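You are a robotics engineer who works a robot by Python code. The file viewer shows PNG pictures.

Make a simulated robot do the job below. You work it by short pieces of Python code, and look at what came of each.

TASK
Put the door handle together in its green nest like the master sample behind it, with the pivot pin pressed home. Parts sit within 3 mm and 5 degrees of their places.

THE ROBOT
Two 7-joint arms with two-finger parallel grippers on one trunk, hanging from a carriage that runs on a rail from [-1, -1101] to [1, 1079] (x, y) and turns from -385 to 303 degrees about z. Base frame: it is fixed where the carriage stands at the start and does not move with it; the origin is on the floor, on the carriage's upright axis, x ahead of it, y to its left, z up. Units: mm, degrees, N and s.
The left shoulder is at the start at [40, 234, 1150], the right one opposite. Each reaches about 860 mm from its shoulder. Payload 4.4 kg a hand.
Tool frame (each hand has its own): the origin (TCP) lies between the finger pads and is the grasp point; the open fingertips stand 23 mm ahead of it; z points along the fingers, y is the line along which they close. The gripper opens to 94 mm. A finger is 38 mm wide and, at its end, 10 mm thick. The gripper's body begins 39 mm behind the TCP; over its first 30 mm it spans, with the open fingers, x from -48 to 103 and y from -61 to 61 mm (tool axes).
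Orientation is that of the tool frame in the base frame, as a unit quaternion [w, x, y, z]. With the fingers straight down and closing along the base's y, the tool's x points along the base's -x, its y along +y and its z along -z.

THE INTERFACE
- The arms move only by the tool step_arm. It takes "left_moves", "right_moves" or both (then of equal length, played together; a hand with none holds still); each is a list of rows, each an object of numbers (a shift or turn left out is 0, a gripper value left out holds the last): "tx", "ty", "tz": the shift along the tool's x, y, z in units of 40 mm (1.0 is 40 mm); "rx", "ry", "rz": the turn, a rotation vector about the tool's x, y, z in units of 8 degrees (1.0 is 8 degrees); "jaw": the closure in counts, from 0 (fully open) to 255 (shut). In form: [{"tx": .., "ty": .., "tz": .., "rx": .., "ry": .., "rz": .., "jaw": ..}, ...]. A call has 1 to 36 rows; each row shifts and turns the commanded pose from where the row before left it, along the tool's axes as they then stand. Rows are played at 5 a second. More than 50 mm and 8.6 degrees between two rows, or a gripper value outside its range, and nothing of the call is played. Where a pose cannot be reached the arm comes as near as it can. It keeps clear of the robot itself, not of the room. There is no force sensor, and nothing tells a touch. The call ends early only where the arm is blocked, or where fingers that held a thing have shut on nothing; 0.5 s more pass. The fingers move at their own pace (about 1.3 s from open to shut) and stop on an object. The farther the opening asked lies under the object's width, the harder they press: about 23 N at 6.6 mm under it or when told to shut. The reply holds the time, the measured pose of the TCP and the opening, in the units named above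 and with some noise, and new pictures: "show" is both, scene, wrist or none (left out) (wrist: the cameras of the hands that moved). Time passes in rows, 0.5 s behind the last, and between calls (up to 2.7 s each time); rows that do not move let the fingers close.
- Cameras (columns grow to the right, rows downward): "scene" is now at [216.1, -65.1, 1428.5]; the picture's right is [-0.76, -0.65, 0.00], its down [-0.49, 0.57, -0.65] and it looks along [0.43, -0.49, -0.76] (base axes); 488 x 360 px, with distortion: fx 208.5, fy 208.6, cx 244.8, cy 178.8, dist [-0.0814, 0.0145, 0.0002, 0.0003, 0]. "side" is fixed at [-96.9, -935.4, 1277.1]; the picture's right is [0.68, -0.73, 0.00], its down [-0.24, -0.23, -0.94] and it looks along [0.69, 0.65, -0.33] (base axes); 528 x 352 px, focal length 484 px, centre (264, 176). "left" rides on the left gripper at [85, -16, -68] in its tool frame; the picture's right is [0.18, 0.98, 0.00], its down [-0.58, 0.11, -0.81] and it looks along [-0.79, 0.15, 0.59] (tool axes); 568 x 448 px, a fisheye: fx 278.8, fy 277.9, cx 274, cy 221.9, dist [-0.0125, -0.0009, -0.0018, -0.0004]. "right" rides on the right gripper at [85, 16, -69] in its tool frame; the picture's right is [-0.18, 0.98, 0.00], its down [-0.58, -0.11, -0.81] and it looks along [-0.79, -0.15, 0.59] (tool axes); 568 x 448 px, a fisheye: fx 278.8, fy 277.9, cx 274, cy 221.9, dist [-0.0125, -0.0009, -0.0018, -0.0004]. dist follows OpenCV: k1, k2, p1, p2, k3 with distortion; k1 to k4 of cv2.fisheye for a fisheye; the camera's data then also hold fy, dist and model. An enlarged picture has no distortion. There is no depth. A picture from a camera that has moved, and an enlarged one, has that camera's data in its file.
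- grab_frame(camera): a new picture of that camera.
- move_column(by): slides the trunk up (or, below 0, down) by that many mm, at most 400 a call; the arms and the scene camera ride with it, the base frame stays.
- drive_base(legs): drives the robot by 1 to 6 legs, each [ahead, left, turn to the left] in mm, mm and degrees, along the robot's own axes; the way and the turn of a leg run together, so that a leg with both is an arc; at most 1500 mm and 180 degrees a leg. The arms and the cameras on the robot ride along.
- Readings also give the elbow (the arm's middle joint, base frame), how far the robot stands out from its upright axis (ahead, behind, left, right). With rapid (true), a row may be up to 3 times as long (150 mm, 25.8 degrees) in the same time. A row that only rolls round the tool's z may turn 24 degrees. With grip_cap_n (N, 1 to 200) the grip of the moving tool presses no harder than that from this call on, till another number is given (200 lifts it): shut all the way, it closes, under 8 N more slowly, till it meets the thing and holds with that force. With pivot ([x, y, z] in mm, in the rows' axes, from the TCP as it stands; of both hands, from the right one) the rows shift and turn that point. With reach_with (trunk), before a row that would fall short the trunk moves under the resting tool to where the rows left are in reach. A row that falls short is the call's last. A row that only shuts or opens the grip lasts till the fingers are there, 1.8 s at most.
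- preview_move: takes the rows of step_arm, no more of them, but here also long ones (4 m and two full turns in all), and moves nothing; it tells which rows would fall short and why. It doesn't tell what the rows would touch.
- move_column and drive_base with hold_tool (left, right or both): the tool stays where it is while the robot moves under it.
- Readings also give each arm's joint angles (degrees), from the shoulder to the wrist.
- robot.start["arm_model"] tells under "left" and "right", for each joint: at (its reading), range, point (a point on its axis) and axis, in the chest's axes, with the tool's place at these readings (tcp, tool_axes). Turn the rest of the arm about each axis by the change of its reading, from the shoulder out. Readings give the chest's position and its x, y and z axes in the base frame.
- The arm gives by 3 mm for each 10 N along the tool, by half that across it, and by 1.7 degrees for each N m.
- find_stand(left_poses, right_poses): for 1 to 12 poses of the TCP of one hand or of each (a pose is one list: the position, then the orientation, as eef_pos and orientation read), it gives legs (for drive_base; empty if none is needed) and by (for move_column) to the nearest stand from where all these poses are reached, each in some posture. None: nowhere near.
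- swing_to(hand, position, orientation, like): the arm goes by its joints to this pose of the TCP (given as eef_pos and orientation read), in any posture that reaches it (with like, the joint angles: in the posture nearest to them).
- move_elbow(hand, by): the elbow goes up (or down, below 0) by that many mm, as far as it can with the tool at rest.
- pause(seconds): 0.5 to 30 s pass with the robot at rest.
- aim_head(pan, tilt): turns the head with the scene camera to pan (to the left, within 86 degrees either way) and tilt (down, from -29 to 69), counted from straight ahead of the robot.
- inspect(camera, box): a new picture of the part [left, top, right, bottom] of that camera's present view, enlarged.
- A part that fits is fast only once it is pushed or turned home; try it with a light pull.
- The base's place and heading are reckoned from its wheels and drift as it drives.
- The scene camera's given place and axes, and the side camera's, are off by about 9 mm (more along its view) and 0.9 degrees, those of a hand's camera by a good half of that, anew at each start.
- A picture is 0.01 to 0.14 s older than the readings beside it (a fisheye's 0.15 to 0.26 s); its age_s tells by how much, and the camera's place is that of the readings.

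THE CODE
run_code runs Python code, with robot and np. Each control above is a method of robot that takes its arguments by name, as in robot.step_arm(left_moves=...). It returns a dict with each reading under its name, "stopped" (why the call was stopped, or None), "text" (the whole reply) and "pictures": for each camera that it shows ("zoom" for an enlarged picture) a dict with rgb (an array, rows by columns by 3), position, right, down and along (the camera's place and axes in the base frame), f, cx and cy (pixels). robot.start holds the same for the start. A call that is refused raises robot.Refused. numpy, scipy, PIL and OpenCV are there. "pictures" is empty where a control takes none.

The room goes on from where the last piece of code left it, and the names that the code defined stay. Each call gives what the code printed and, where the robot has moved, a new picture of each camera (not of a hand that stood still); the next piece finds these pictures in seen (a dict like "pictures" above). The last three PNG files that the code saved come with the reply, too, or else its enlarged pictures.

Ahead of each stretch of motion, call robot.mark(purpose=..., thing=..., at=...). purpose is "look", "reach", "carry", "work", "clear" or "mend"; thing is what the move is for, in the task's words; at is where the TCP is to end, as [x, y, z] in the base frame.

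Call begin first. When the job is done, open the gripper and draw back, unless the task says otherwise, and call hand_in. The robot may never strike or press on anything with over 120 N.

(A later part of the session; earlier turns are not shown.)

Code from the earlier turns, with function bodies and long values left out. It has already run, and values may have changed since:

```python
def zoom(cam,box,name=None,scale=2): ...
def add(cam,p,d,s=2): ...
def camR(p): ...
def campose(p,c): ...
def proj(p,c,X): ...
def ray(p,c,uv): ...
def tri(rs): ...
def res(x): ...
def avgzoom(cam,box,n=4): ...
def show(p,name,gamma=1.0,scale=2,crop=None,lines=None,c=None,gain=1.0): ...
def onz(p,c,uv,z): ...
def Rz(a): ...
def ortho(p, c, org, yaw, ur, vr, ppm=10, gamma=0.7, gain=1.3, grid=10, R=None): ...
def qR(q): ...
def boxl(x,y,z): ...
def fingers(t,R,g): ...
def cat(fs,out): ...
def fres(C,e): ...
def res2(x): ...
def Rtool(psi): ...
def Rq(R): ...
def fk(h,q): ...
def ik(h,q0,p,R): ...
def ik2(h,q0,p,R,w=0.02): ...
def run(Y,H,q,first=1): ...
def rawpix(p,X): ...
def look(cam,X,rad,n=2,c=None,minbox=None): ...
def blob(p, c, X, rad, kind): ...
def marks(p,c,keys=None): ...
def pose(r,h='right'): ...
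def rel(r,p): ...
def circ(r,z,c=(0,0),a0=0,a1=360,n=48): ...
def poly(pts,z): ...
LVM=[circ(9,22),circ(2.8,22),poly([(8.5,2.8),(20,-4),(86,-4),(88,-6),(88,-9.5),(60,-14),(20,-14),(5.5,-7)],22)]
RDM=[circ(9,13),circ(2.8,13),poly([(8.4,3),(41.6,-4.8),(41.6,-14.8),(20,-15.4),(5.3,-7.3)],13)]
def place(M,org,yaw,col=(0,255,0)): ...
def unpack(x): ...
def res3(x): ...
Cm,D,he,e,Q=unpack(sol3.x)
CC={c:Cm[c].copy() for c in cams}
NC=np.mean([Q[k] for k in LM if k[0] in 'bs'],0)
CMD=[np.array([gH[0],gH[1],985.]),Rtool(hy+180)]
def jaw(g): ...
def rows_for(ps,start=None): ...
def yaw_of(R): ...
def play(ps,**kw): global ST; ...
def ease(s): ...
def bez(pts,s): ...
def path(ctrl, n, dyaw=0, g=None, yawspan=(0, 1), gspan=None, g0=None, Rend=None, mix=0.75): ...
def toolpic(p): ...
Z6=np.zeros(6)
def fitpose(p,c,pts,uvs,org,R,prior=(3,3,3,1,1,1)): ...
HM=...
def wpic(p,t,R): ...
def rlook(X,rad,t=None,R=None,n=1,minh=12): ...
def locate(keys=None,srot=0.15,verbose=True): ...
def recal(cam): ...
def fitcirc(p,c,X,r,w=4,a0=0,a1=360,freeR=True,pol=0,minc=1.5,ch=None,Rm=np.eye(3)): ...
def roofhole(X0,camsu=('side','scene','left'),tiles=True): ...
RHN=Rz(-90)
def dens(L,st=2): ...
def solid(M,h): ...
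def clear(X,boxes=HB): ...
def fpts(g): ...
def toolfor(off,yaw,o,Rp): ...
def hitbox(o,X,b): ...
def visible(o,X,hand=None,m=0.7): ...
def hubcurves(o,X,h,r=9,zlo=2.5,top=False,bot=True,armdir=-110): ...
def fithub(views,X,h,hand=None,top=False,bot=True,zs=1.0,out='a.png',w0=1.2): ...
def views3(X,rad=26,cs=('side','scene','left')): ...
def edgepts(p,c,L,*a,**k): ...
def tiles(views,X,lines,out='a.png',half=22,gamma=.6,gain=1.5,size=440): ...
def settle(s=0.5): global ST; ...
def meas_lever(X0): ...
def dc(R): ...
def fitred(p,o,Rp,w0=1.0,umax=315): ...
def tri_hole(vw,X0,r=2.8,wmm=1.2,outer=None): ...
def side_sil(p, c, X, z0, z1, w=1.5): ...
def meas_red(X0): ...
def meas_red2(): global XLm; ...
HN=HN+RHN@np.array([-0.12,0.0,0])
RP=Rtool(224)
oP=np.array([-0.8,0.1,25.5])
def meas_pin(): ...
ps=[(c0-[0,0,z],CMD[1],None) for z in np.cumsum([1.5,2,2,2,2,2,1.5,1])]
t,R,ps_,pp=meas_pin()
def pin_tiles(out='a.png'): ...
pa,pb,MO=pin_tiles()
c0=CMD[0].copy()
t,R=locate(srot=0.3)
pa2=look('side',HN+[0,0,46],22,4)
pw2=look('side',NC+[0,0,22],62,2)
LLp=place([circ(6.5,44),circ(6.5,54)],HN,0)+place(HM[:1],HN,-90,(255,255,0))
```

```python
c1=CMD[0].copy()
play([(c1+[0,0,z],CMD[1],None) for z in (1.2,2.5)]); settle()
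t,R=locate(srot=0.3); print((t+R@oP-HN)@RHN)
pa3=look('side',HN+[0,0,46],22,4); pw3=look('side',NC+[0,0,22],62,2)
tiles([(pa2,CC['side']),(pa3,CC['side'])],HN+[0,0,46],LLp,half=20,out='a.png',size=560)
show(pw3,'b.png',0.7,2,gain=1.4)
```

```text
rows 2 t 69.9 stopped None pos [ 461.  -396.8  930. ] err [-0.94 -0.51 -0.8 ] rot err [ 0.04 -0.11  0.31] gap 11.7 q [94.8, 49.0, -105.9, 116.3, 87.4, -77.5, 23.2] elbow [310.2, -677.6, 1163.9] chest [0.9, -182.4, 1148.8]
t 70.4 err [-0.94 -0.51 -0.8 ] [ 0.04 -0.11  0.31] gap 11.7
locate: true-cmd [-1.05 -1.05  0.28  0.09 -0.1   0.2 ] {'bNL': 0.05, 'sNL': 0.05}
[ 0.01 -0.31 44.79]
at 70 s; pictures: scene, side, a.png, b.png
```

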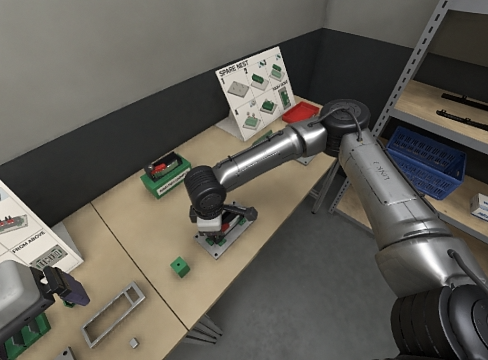

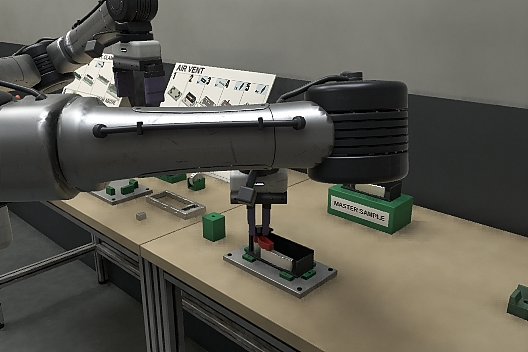

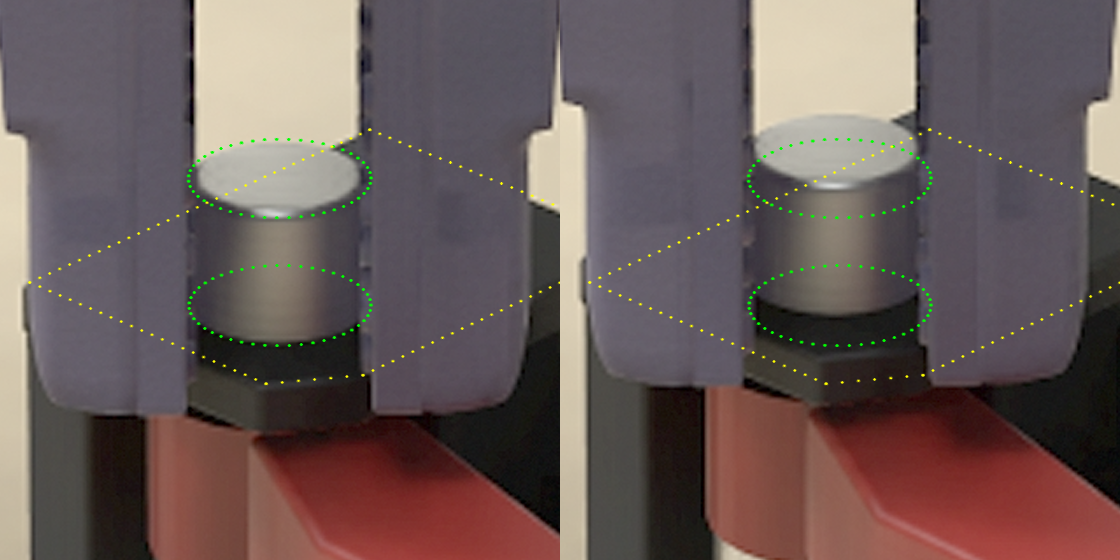

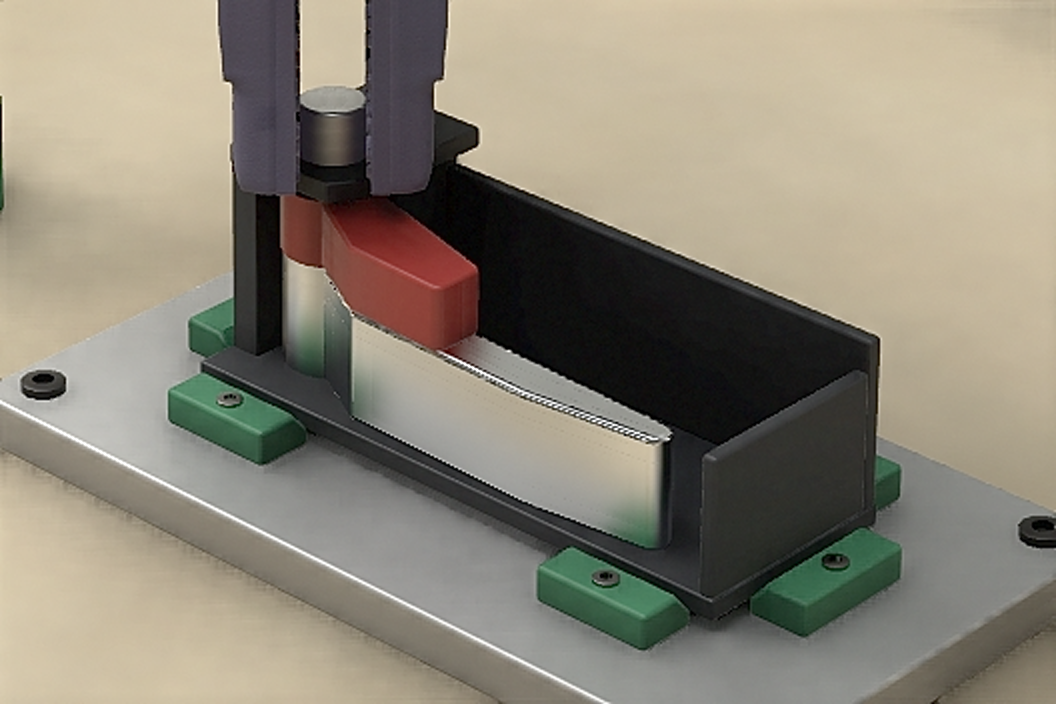

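```python
c1=CMD[0].copy()
robot.mark(purpose='work',thing='seat the door handle in its nest',at=(t-[0,0,2.7]).round(1).tolist())
play([(c1-[0,0,z],CMD[1],None) for z in (1.5,3.2,4.2)])
up=CMD[0]+[-45,-15,125]
robot.mark(purpose='clear',thing='door handle',at=up.round(1).tolist())
play([(CMD[0]+[0,0,1.2],CMD[1],26)])
play(path([CMD[0]+[0,0,45],CMD[0]+[0,0,85],up],9,g=94,g0=26,gspan=(0.2,0.8))); settle()
recal('scene'); recal('left')
vw=views3(HN+[0,0,28],40)
pf=look('side',NC+[0,0,22],62,3); pcf=look('scene',NC+[0,0,22],70,3)
t,R=locate(srot=0.3)
LLf=place(HM[:1]+HM[4:],HN,-90,(255,255,0))+place([circ(6.5,44),circ(6.5,54)],HN,0)+place(LVM[2:],HN+[0,0,3.6],-92,(0,255,255))+place(RDM[2:],HN+[0,0,25.6],-92)
show(pf,'a.png',0.7,2,gain=1.4,lines=LLf,c=CC['side']); show(pcf,'b.png',0.7,2,gain=1.4,lines=LLf,c=CC['scene'])
prf=rlook(NC+[0,0,22],70,t,R,2)
if prf is not None: show(prf,'c.png',0.7,2,gain=1.4,lines=LLf,c=Z6)
```

```text
rows 3 t 71.6 stopped None pos [ 462.1 -396.3  927.8] err [ 0.16 -0.01  1.2 ] rot err [ 0.19 -0.17  0.31] gap 11.7 q [94.5, 48.9, -105.9, 116.2, 87.1, -77.3, 23.1] elbow [309.1, -679.1, 1159.6] chest [0.8, -182.4, 1148.8]
rows 1 t 72.7 stopped None pos [ 462.1 -396.3  927.8] err [ 0.16 -0.01  0.  ] rot err [ 0.19 -0.17  0.31] gap 26.7 q [94.5, 49.0, -105.9, 116.2, 87.0, -77.3, 23.1] elbow [309.1, -679.1, 1159.6] chest [0.9, -182.4, 1148.8]
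rows 9 t 74.8 stopped None pos [ 417.5 -411.7 1049.8] err [ 0.56 -0.41 -1.8 ] rot err [-0.02 -0.26  0.31] gap 94.0 q [107.2, 55.1, -99.1, 124.8, 100.8, -88.6, 24.8] elbow [273.8, -706.4, 1213.4] chest [0.3, -182.4, 1147.1]
t 75.3 err [ 0.76 -0.31 -2.  ] [-0.06 -0.15  0.31] gap 94.0
recal scene [-0.1   0.   -0.28  0.01 -0.02 -0.01] 6 0.049199999999999994
recal left [-0.01  0.03 -0.99 -0.02  0.    0.03] 10 0.14159999999999998
locate: true-cmd [ 0.47 -1.08 -0.74 -0.13 -0.25  0.2 ] {'bNL': 0.05, 'bFL': 0.02, 'bFR': 0.06, 'sNL': 0.07, 'sNR': 0.03, 'sR': 0.08}
at 75 s; pictures: scene, right, side, a.png, b.png, c.png
```

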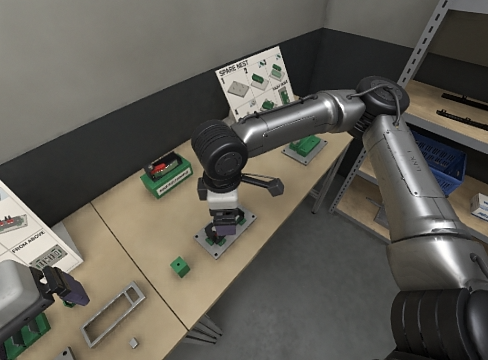

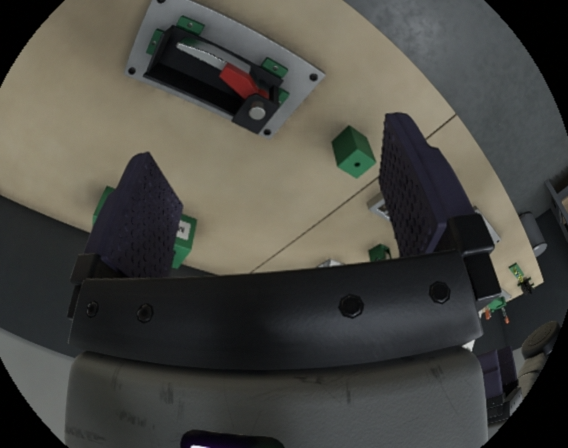

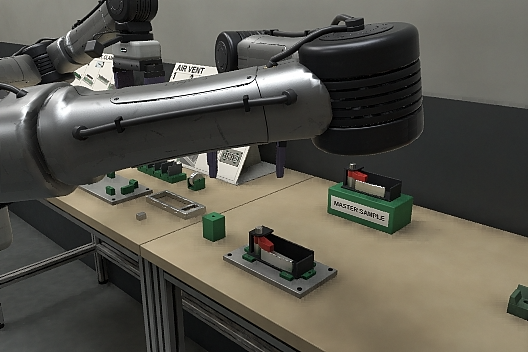

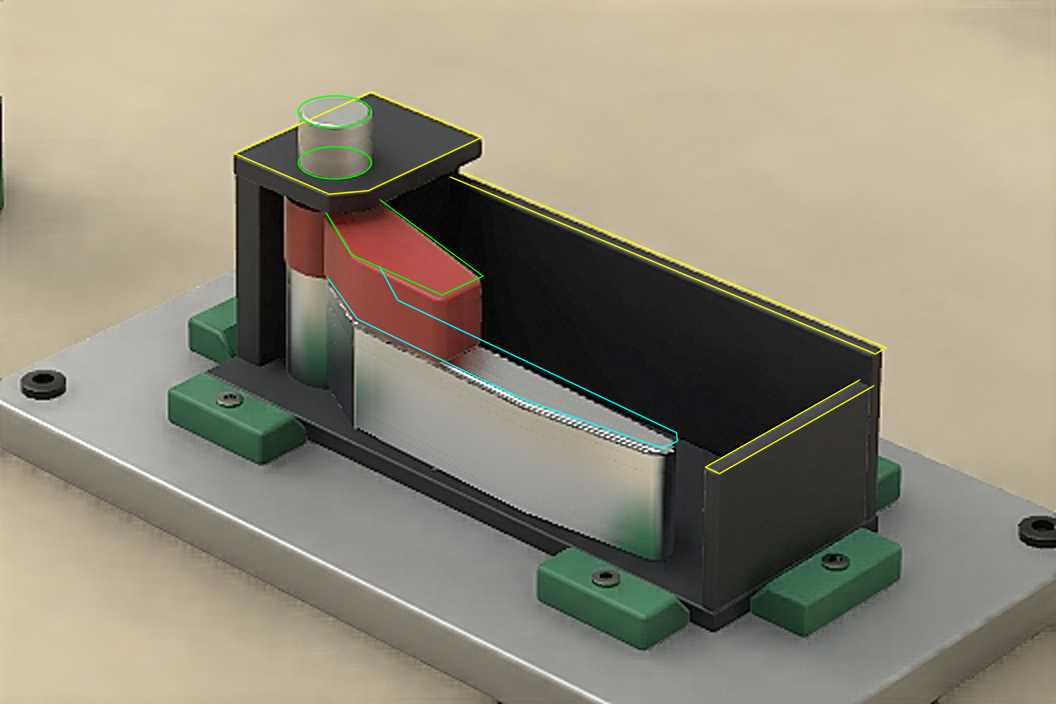

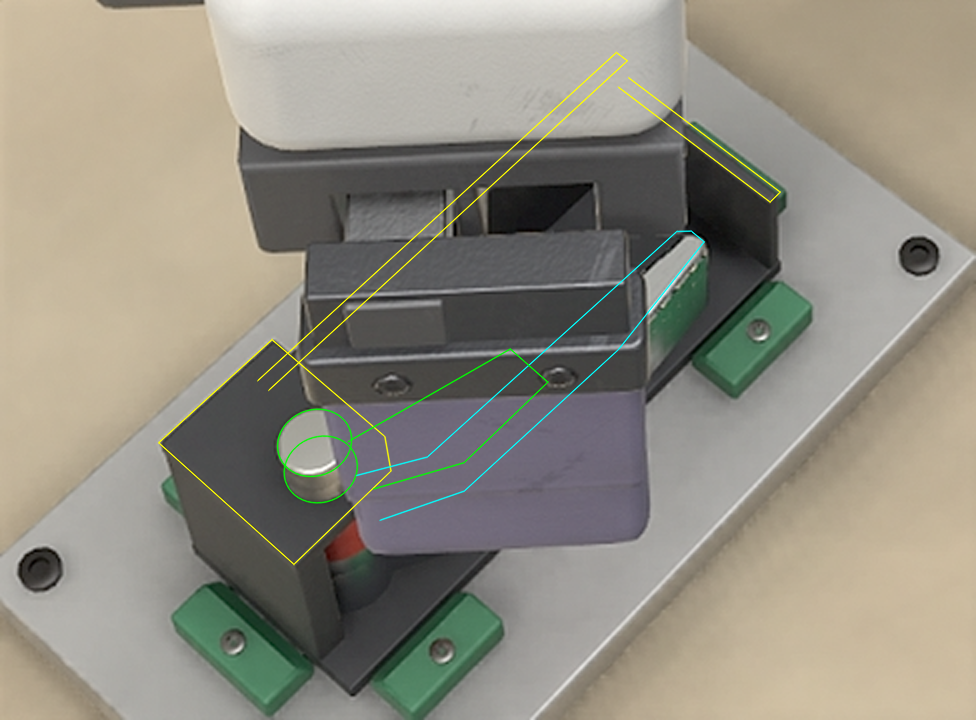

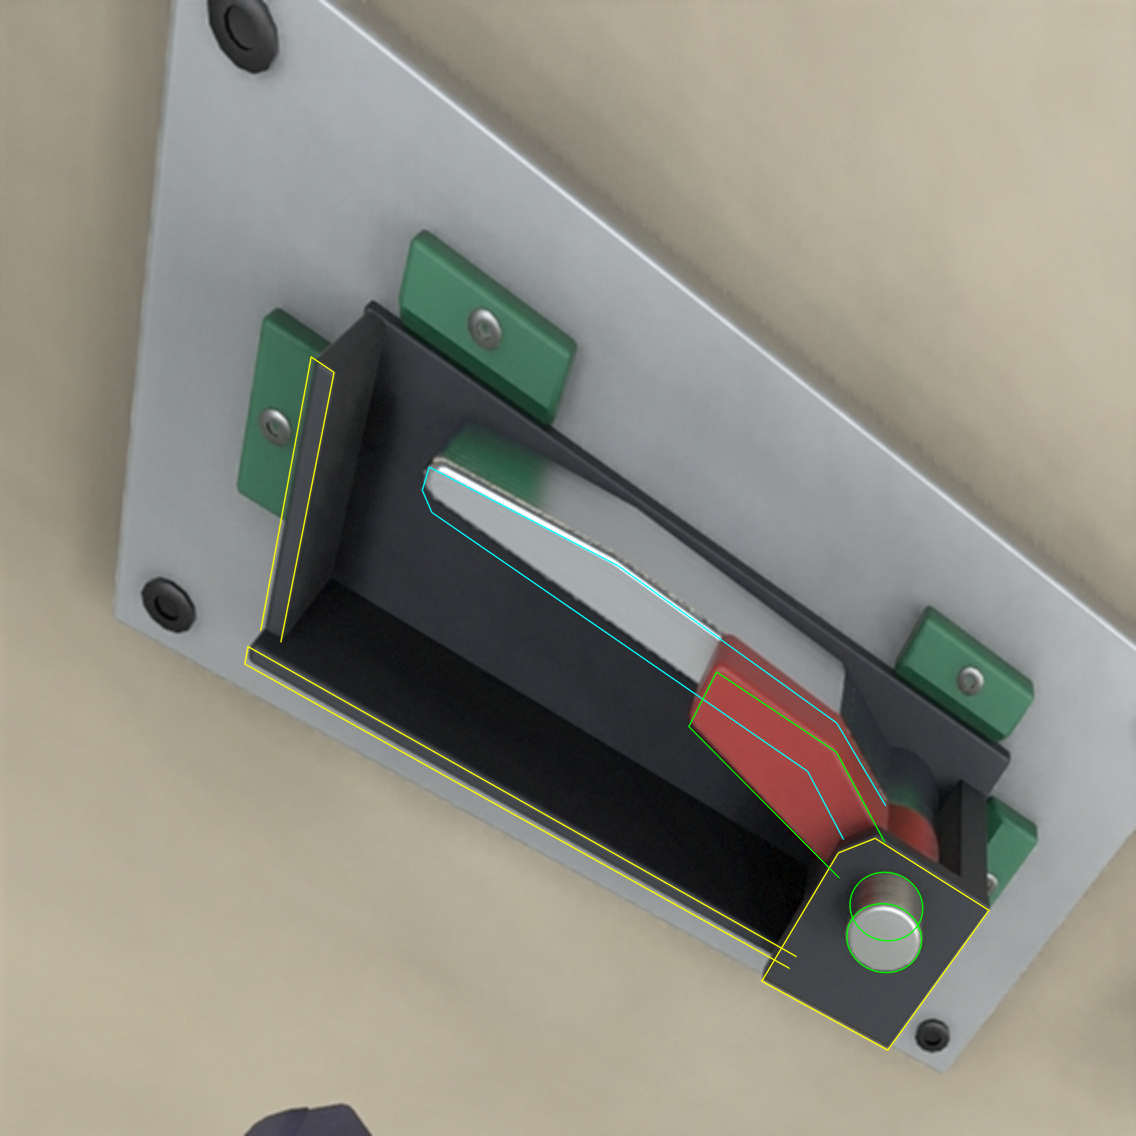

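```python
pa,pb,MO=pin_tiles('a.png')
LLm=place(HM[:1]+HM[4:],MO,-90,(255,255,0))+place([circ(6.5,44),circ(6.5,54)],MO,0)+place(LVM[2:],MO+[0,0,3.6],-92,(0,255,255))+place(RDM[2:],MO+[0,0,25.6],-92)
show(look('side',MO+[4,-44,22],62,3),'b.png',0.7,2,gain=1.4,lines=LLm,c=CC['side'])
print('housing vs nest centre',HN-(NC-Rz(-90)@np.array([44.0,3.9,0])))
```

```text
housing vs nest centre [ 0.37 -0.2   0.  ]
at 75 s; pictures: a.png, b.png
```

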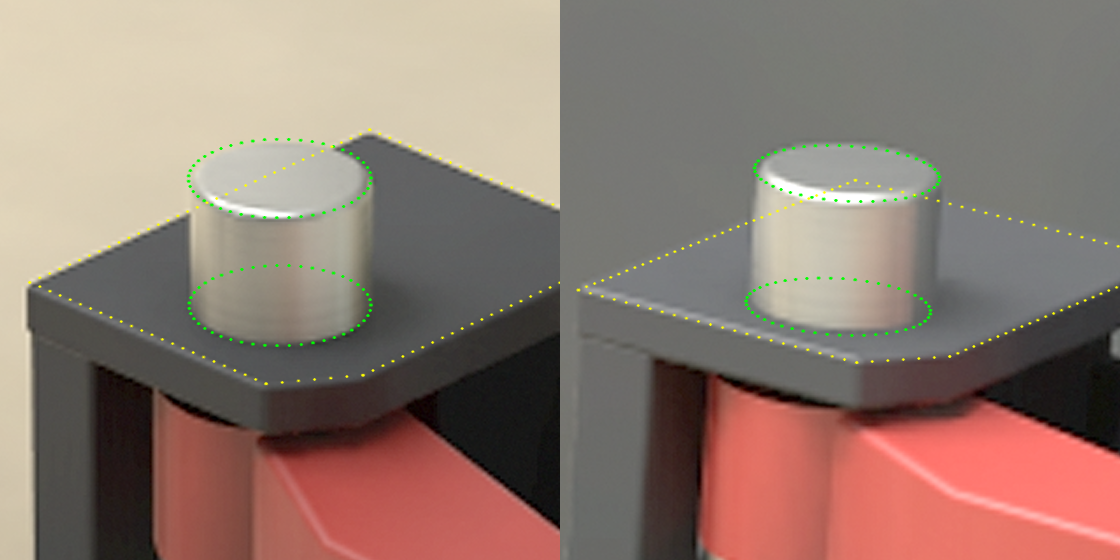

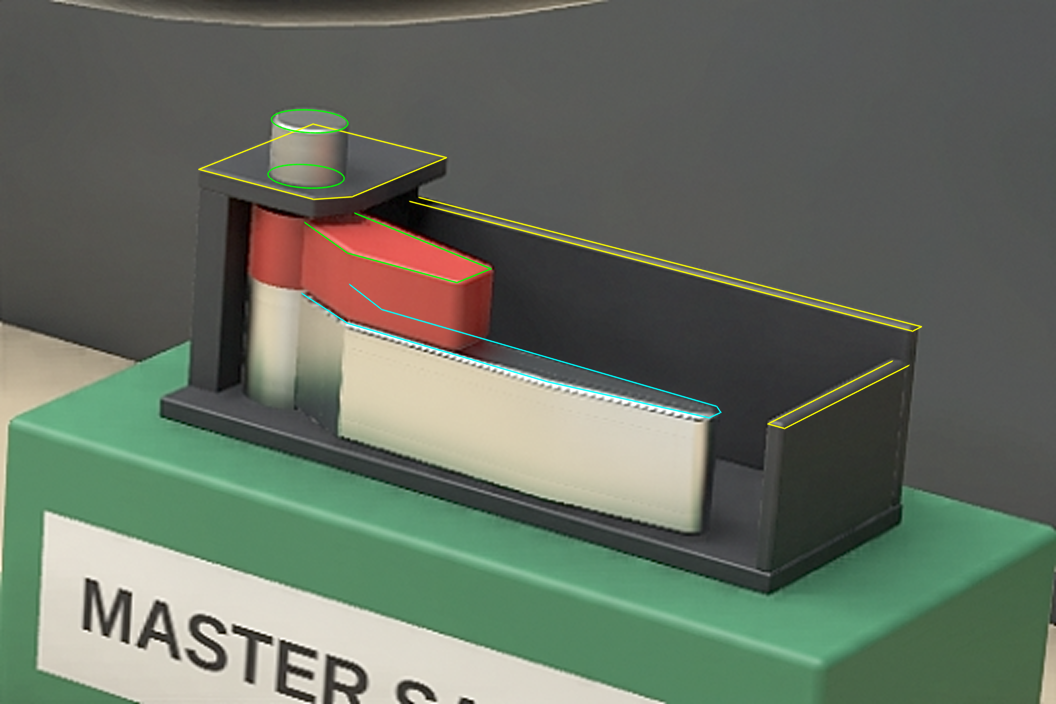

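Request:
hand_in()

```text
Handed in.
```

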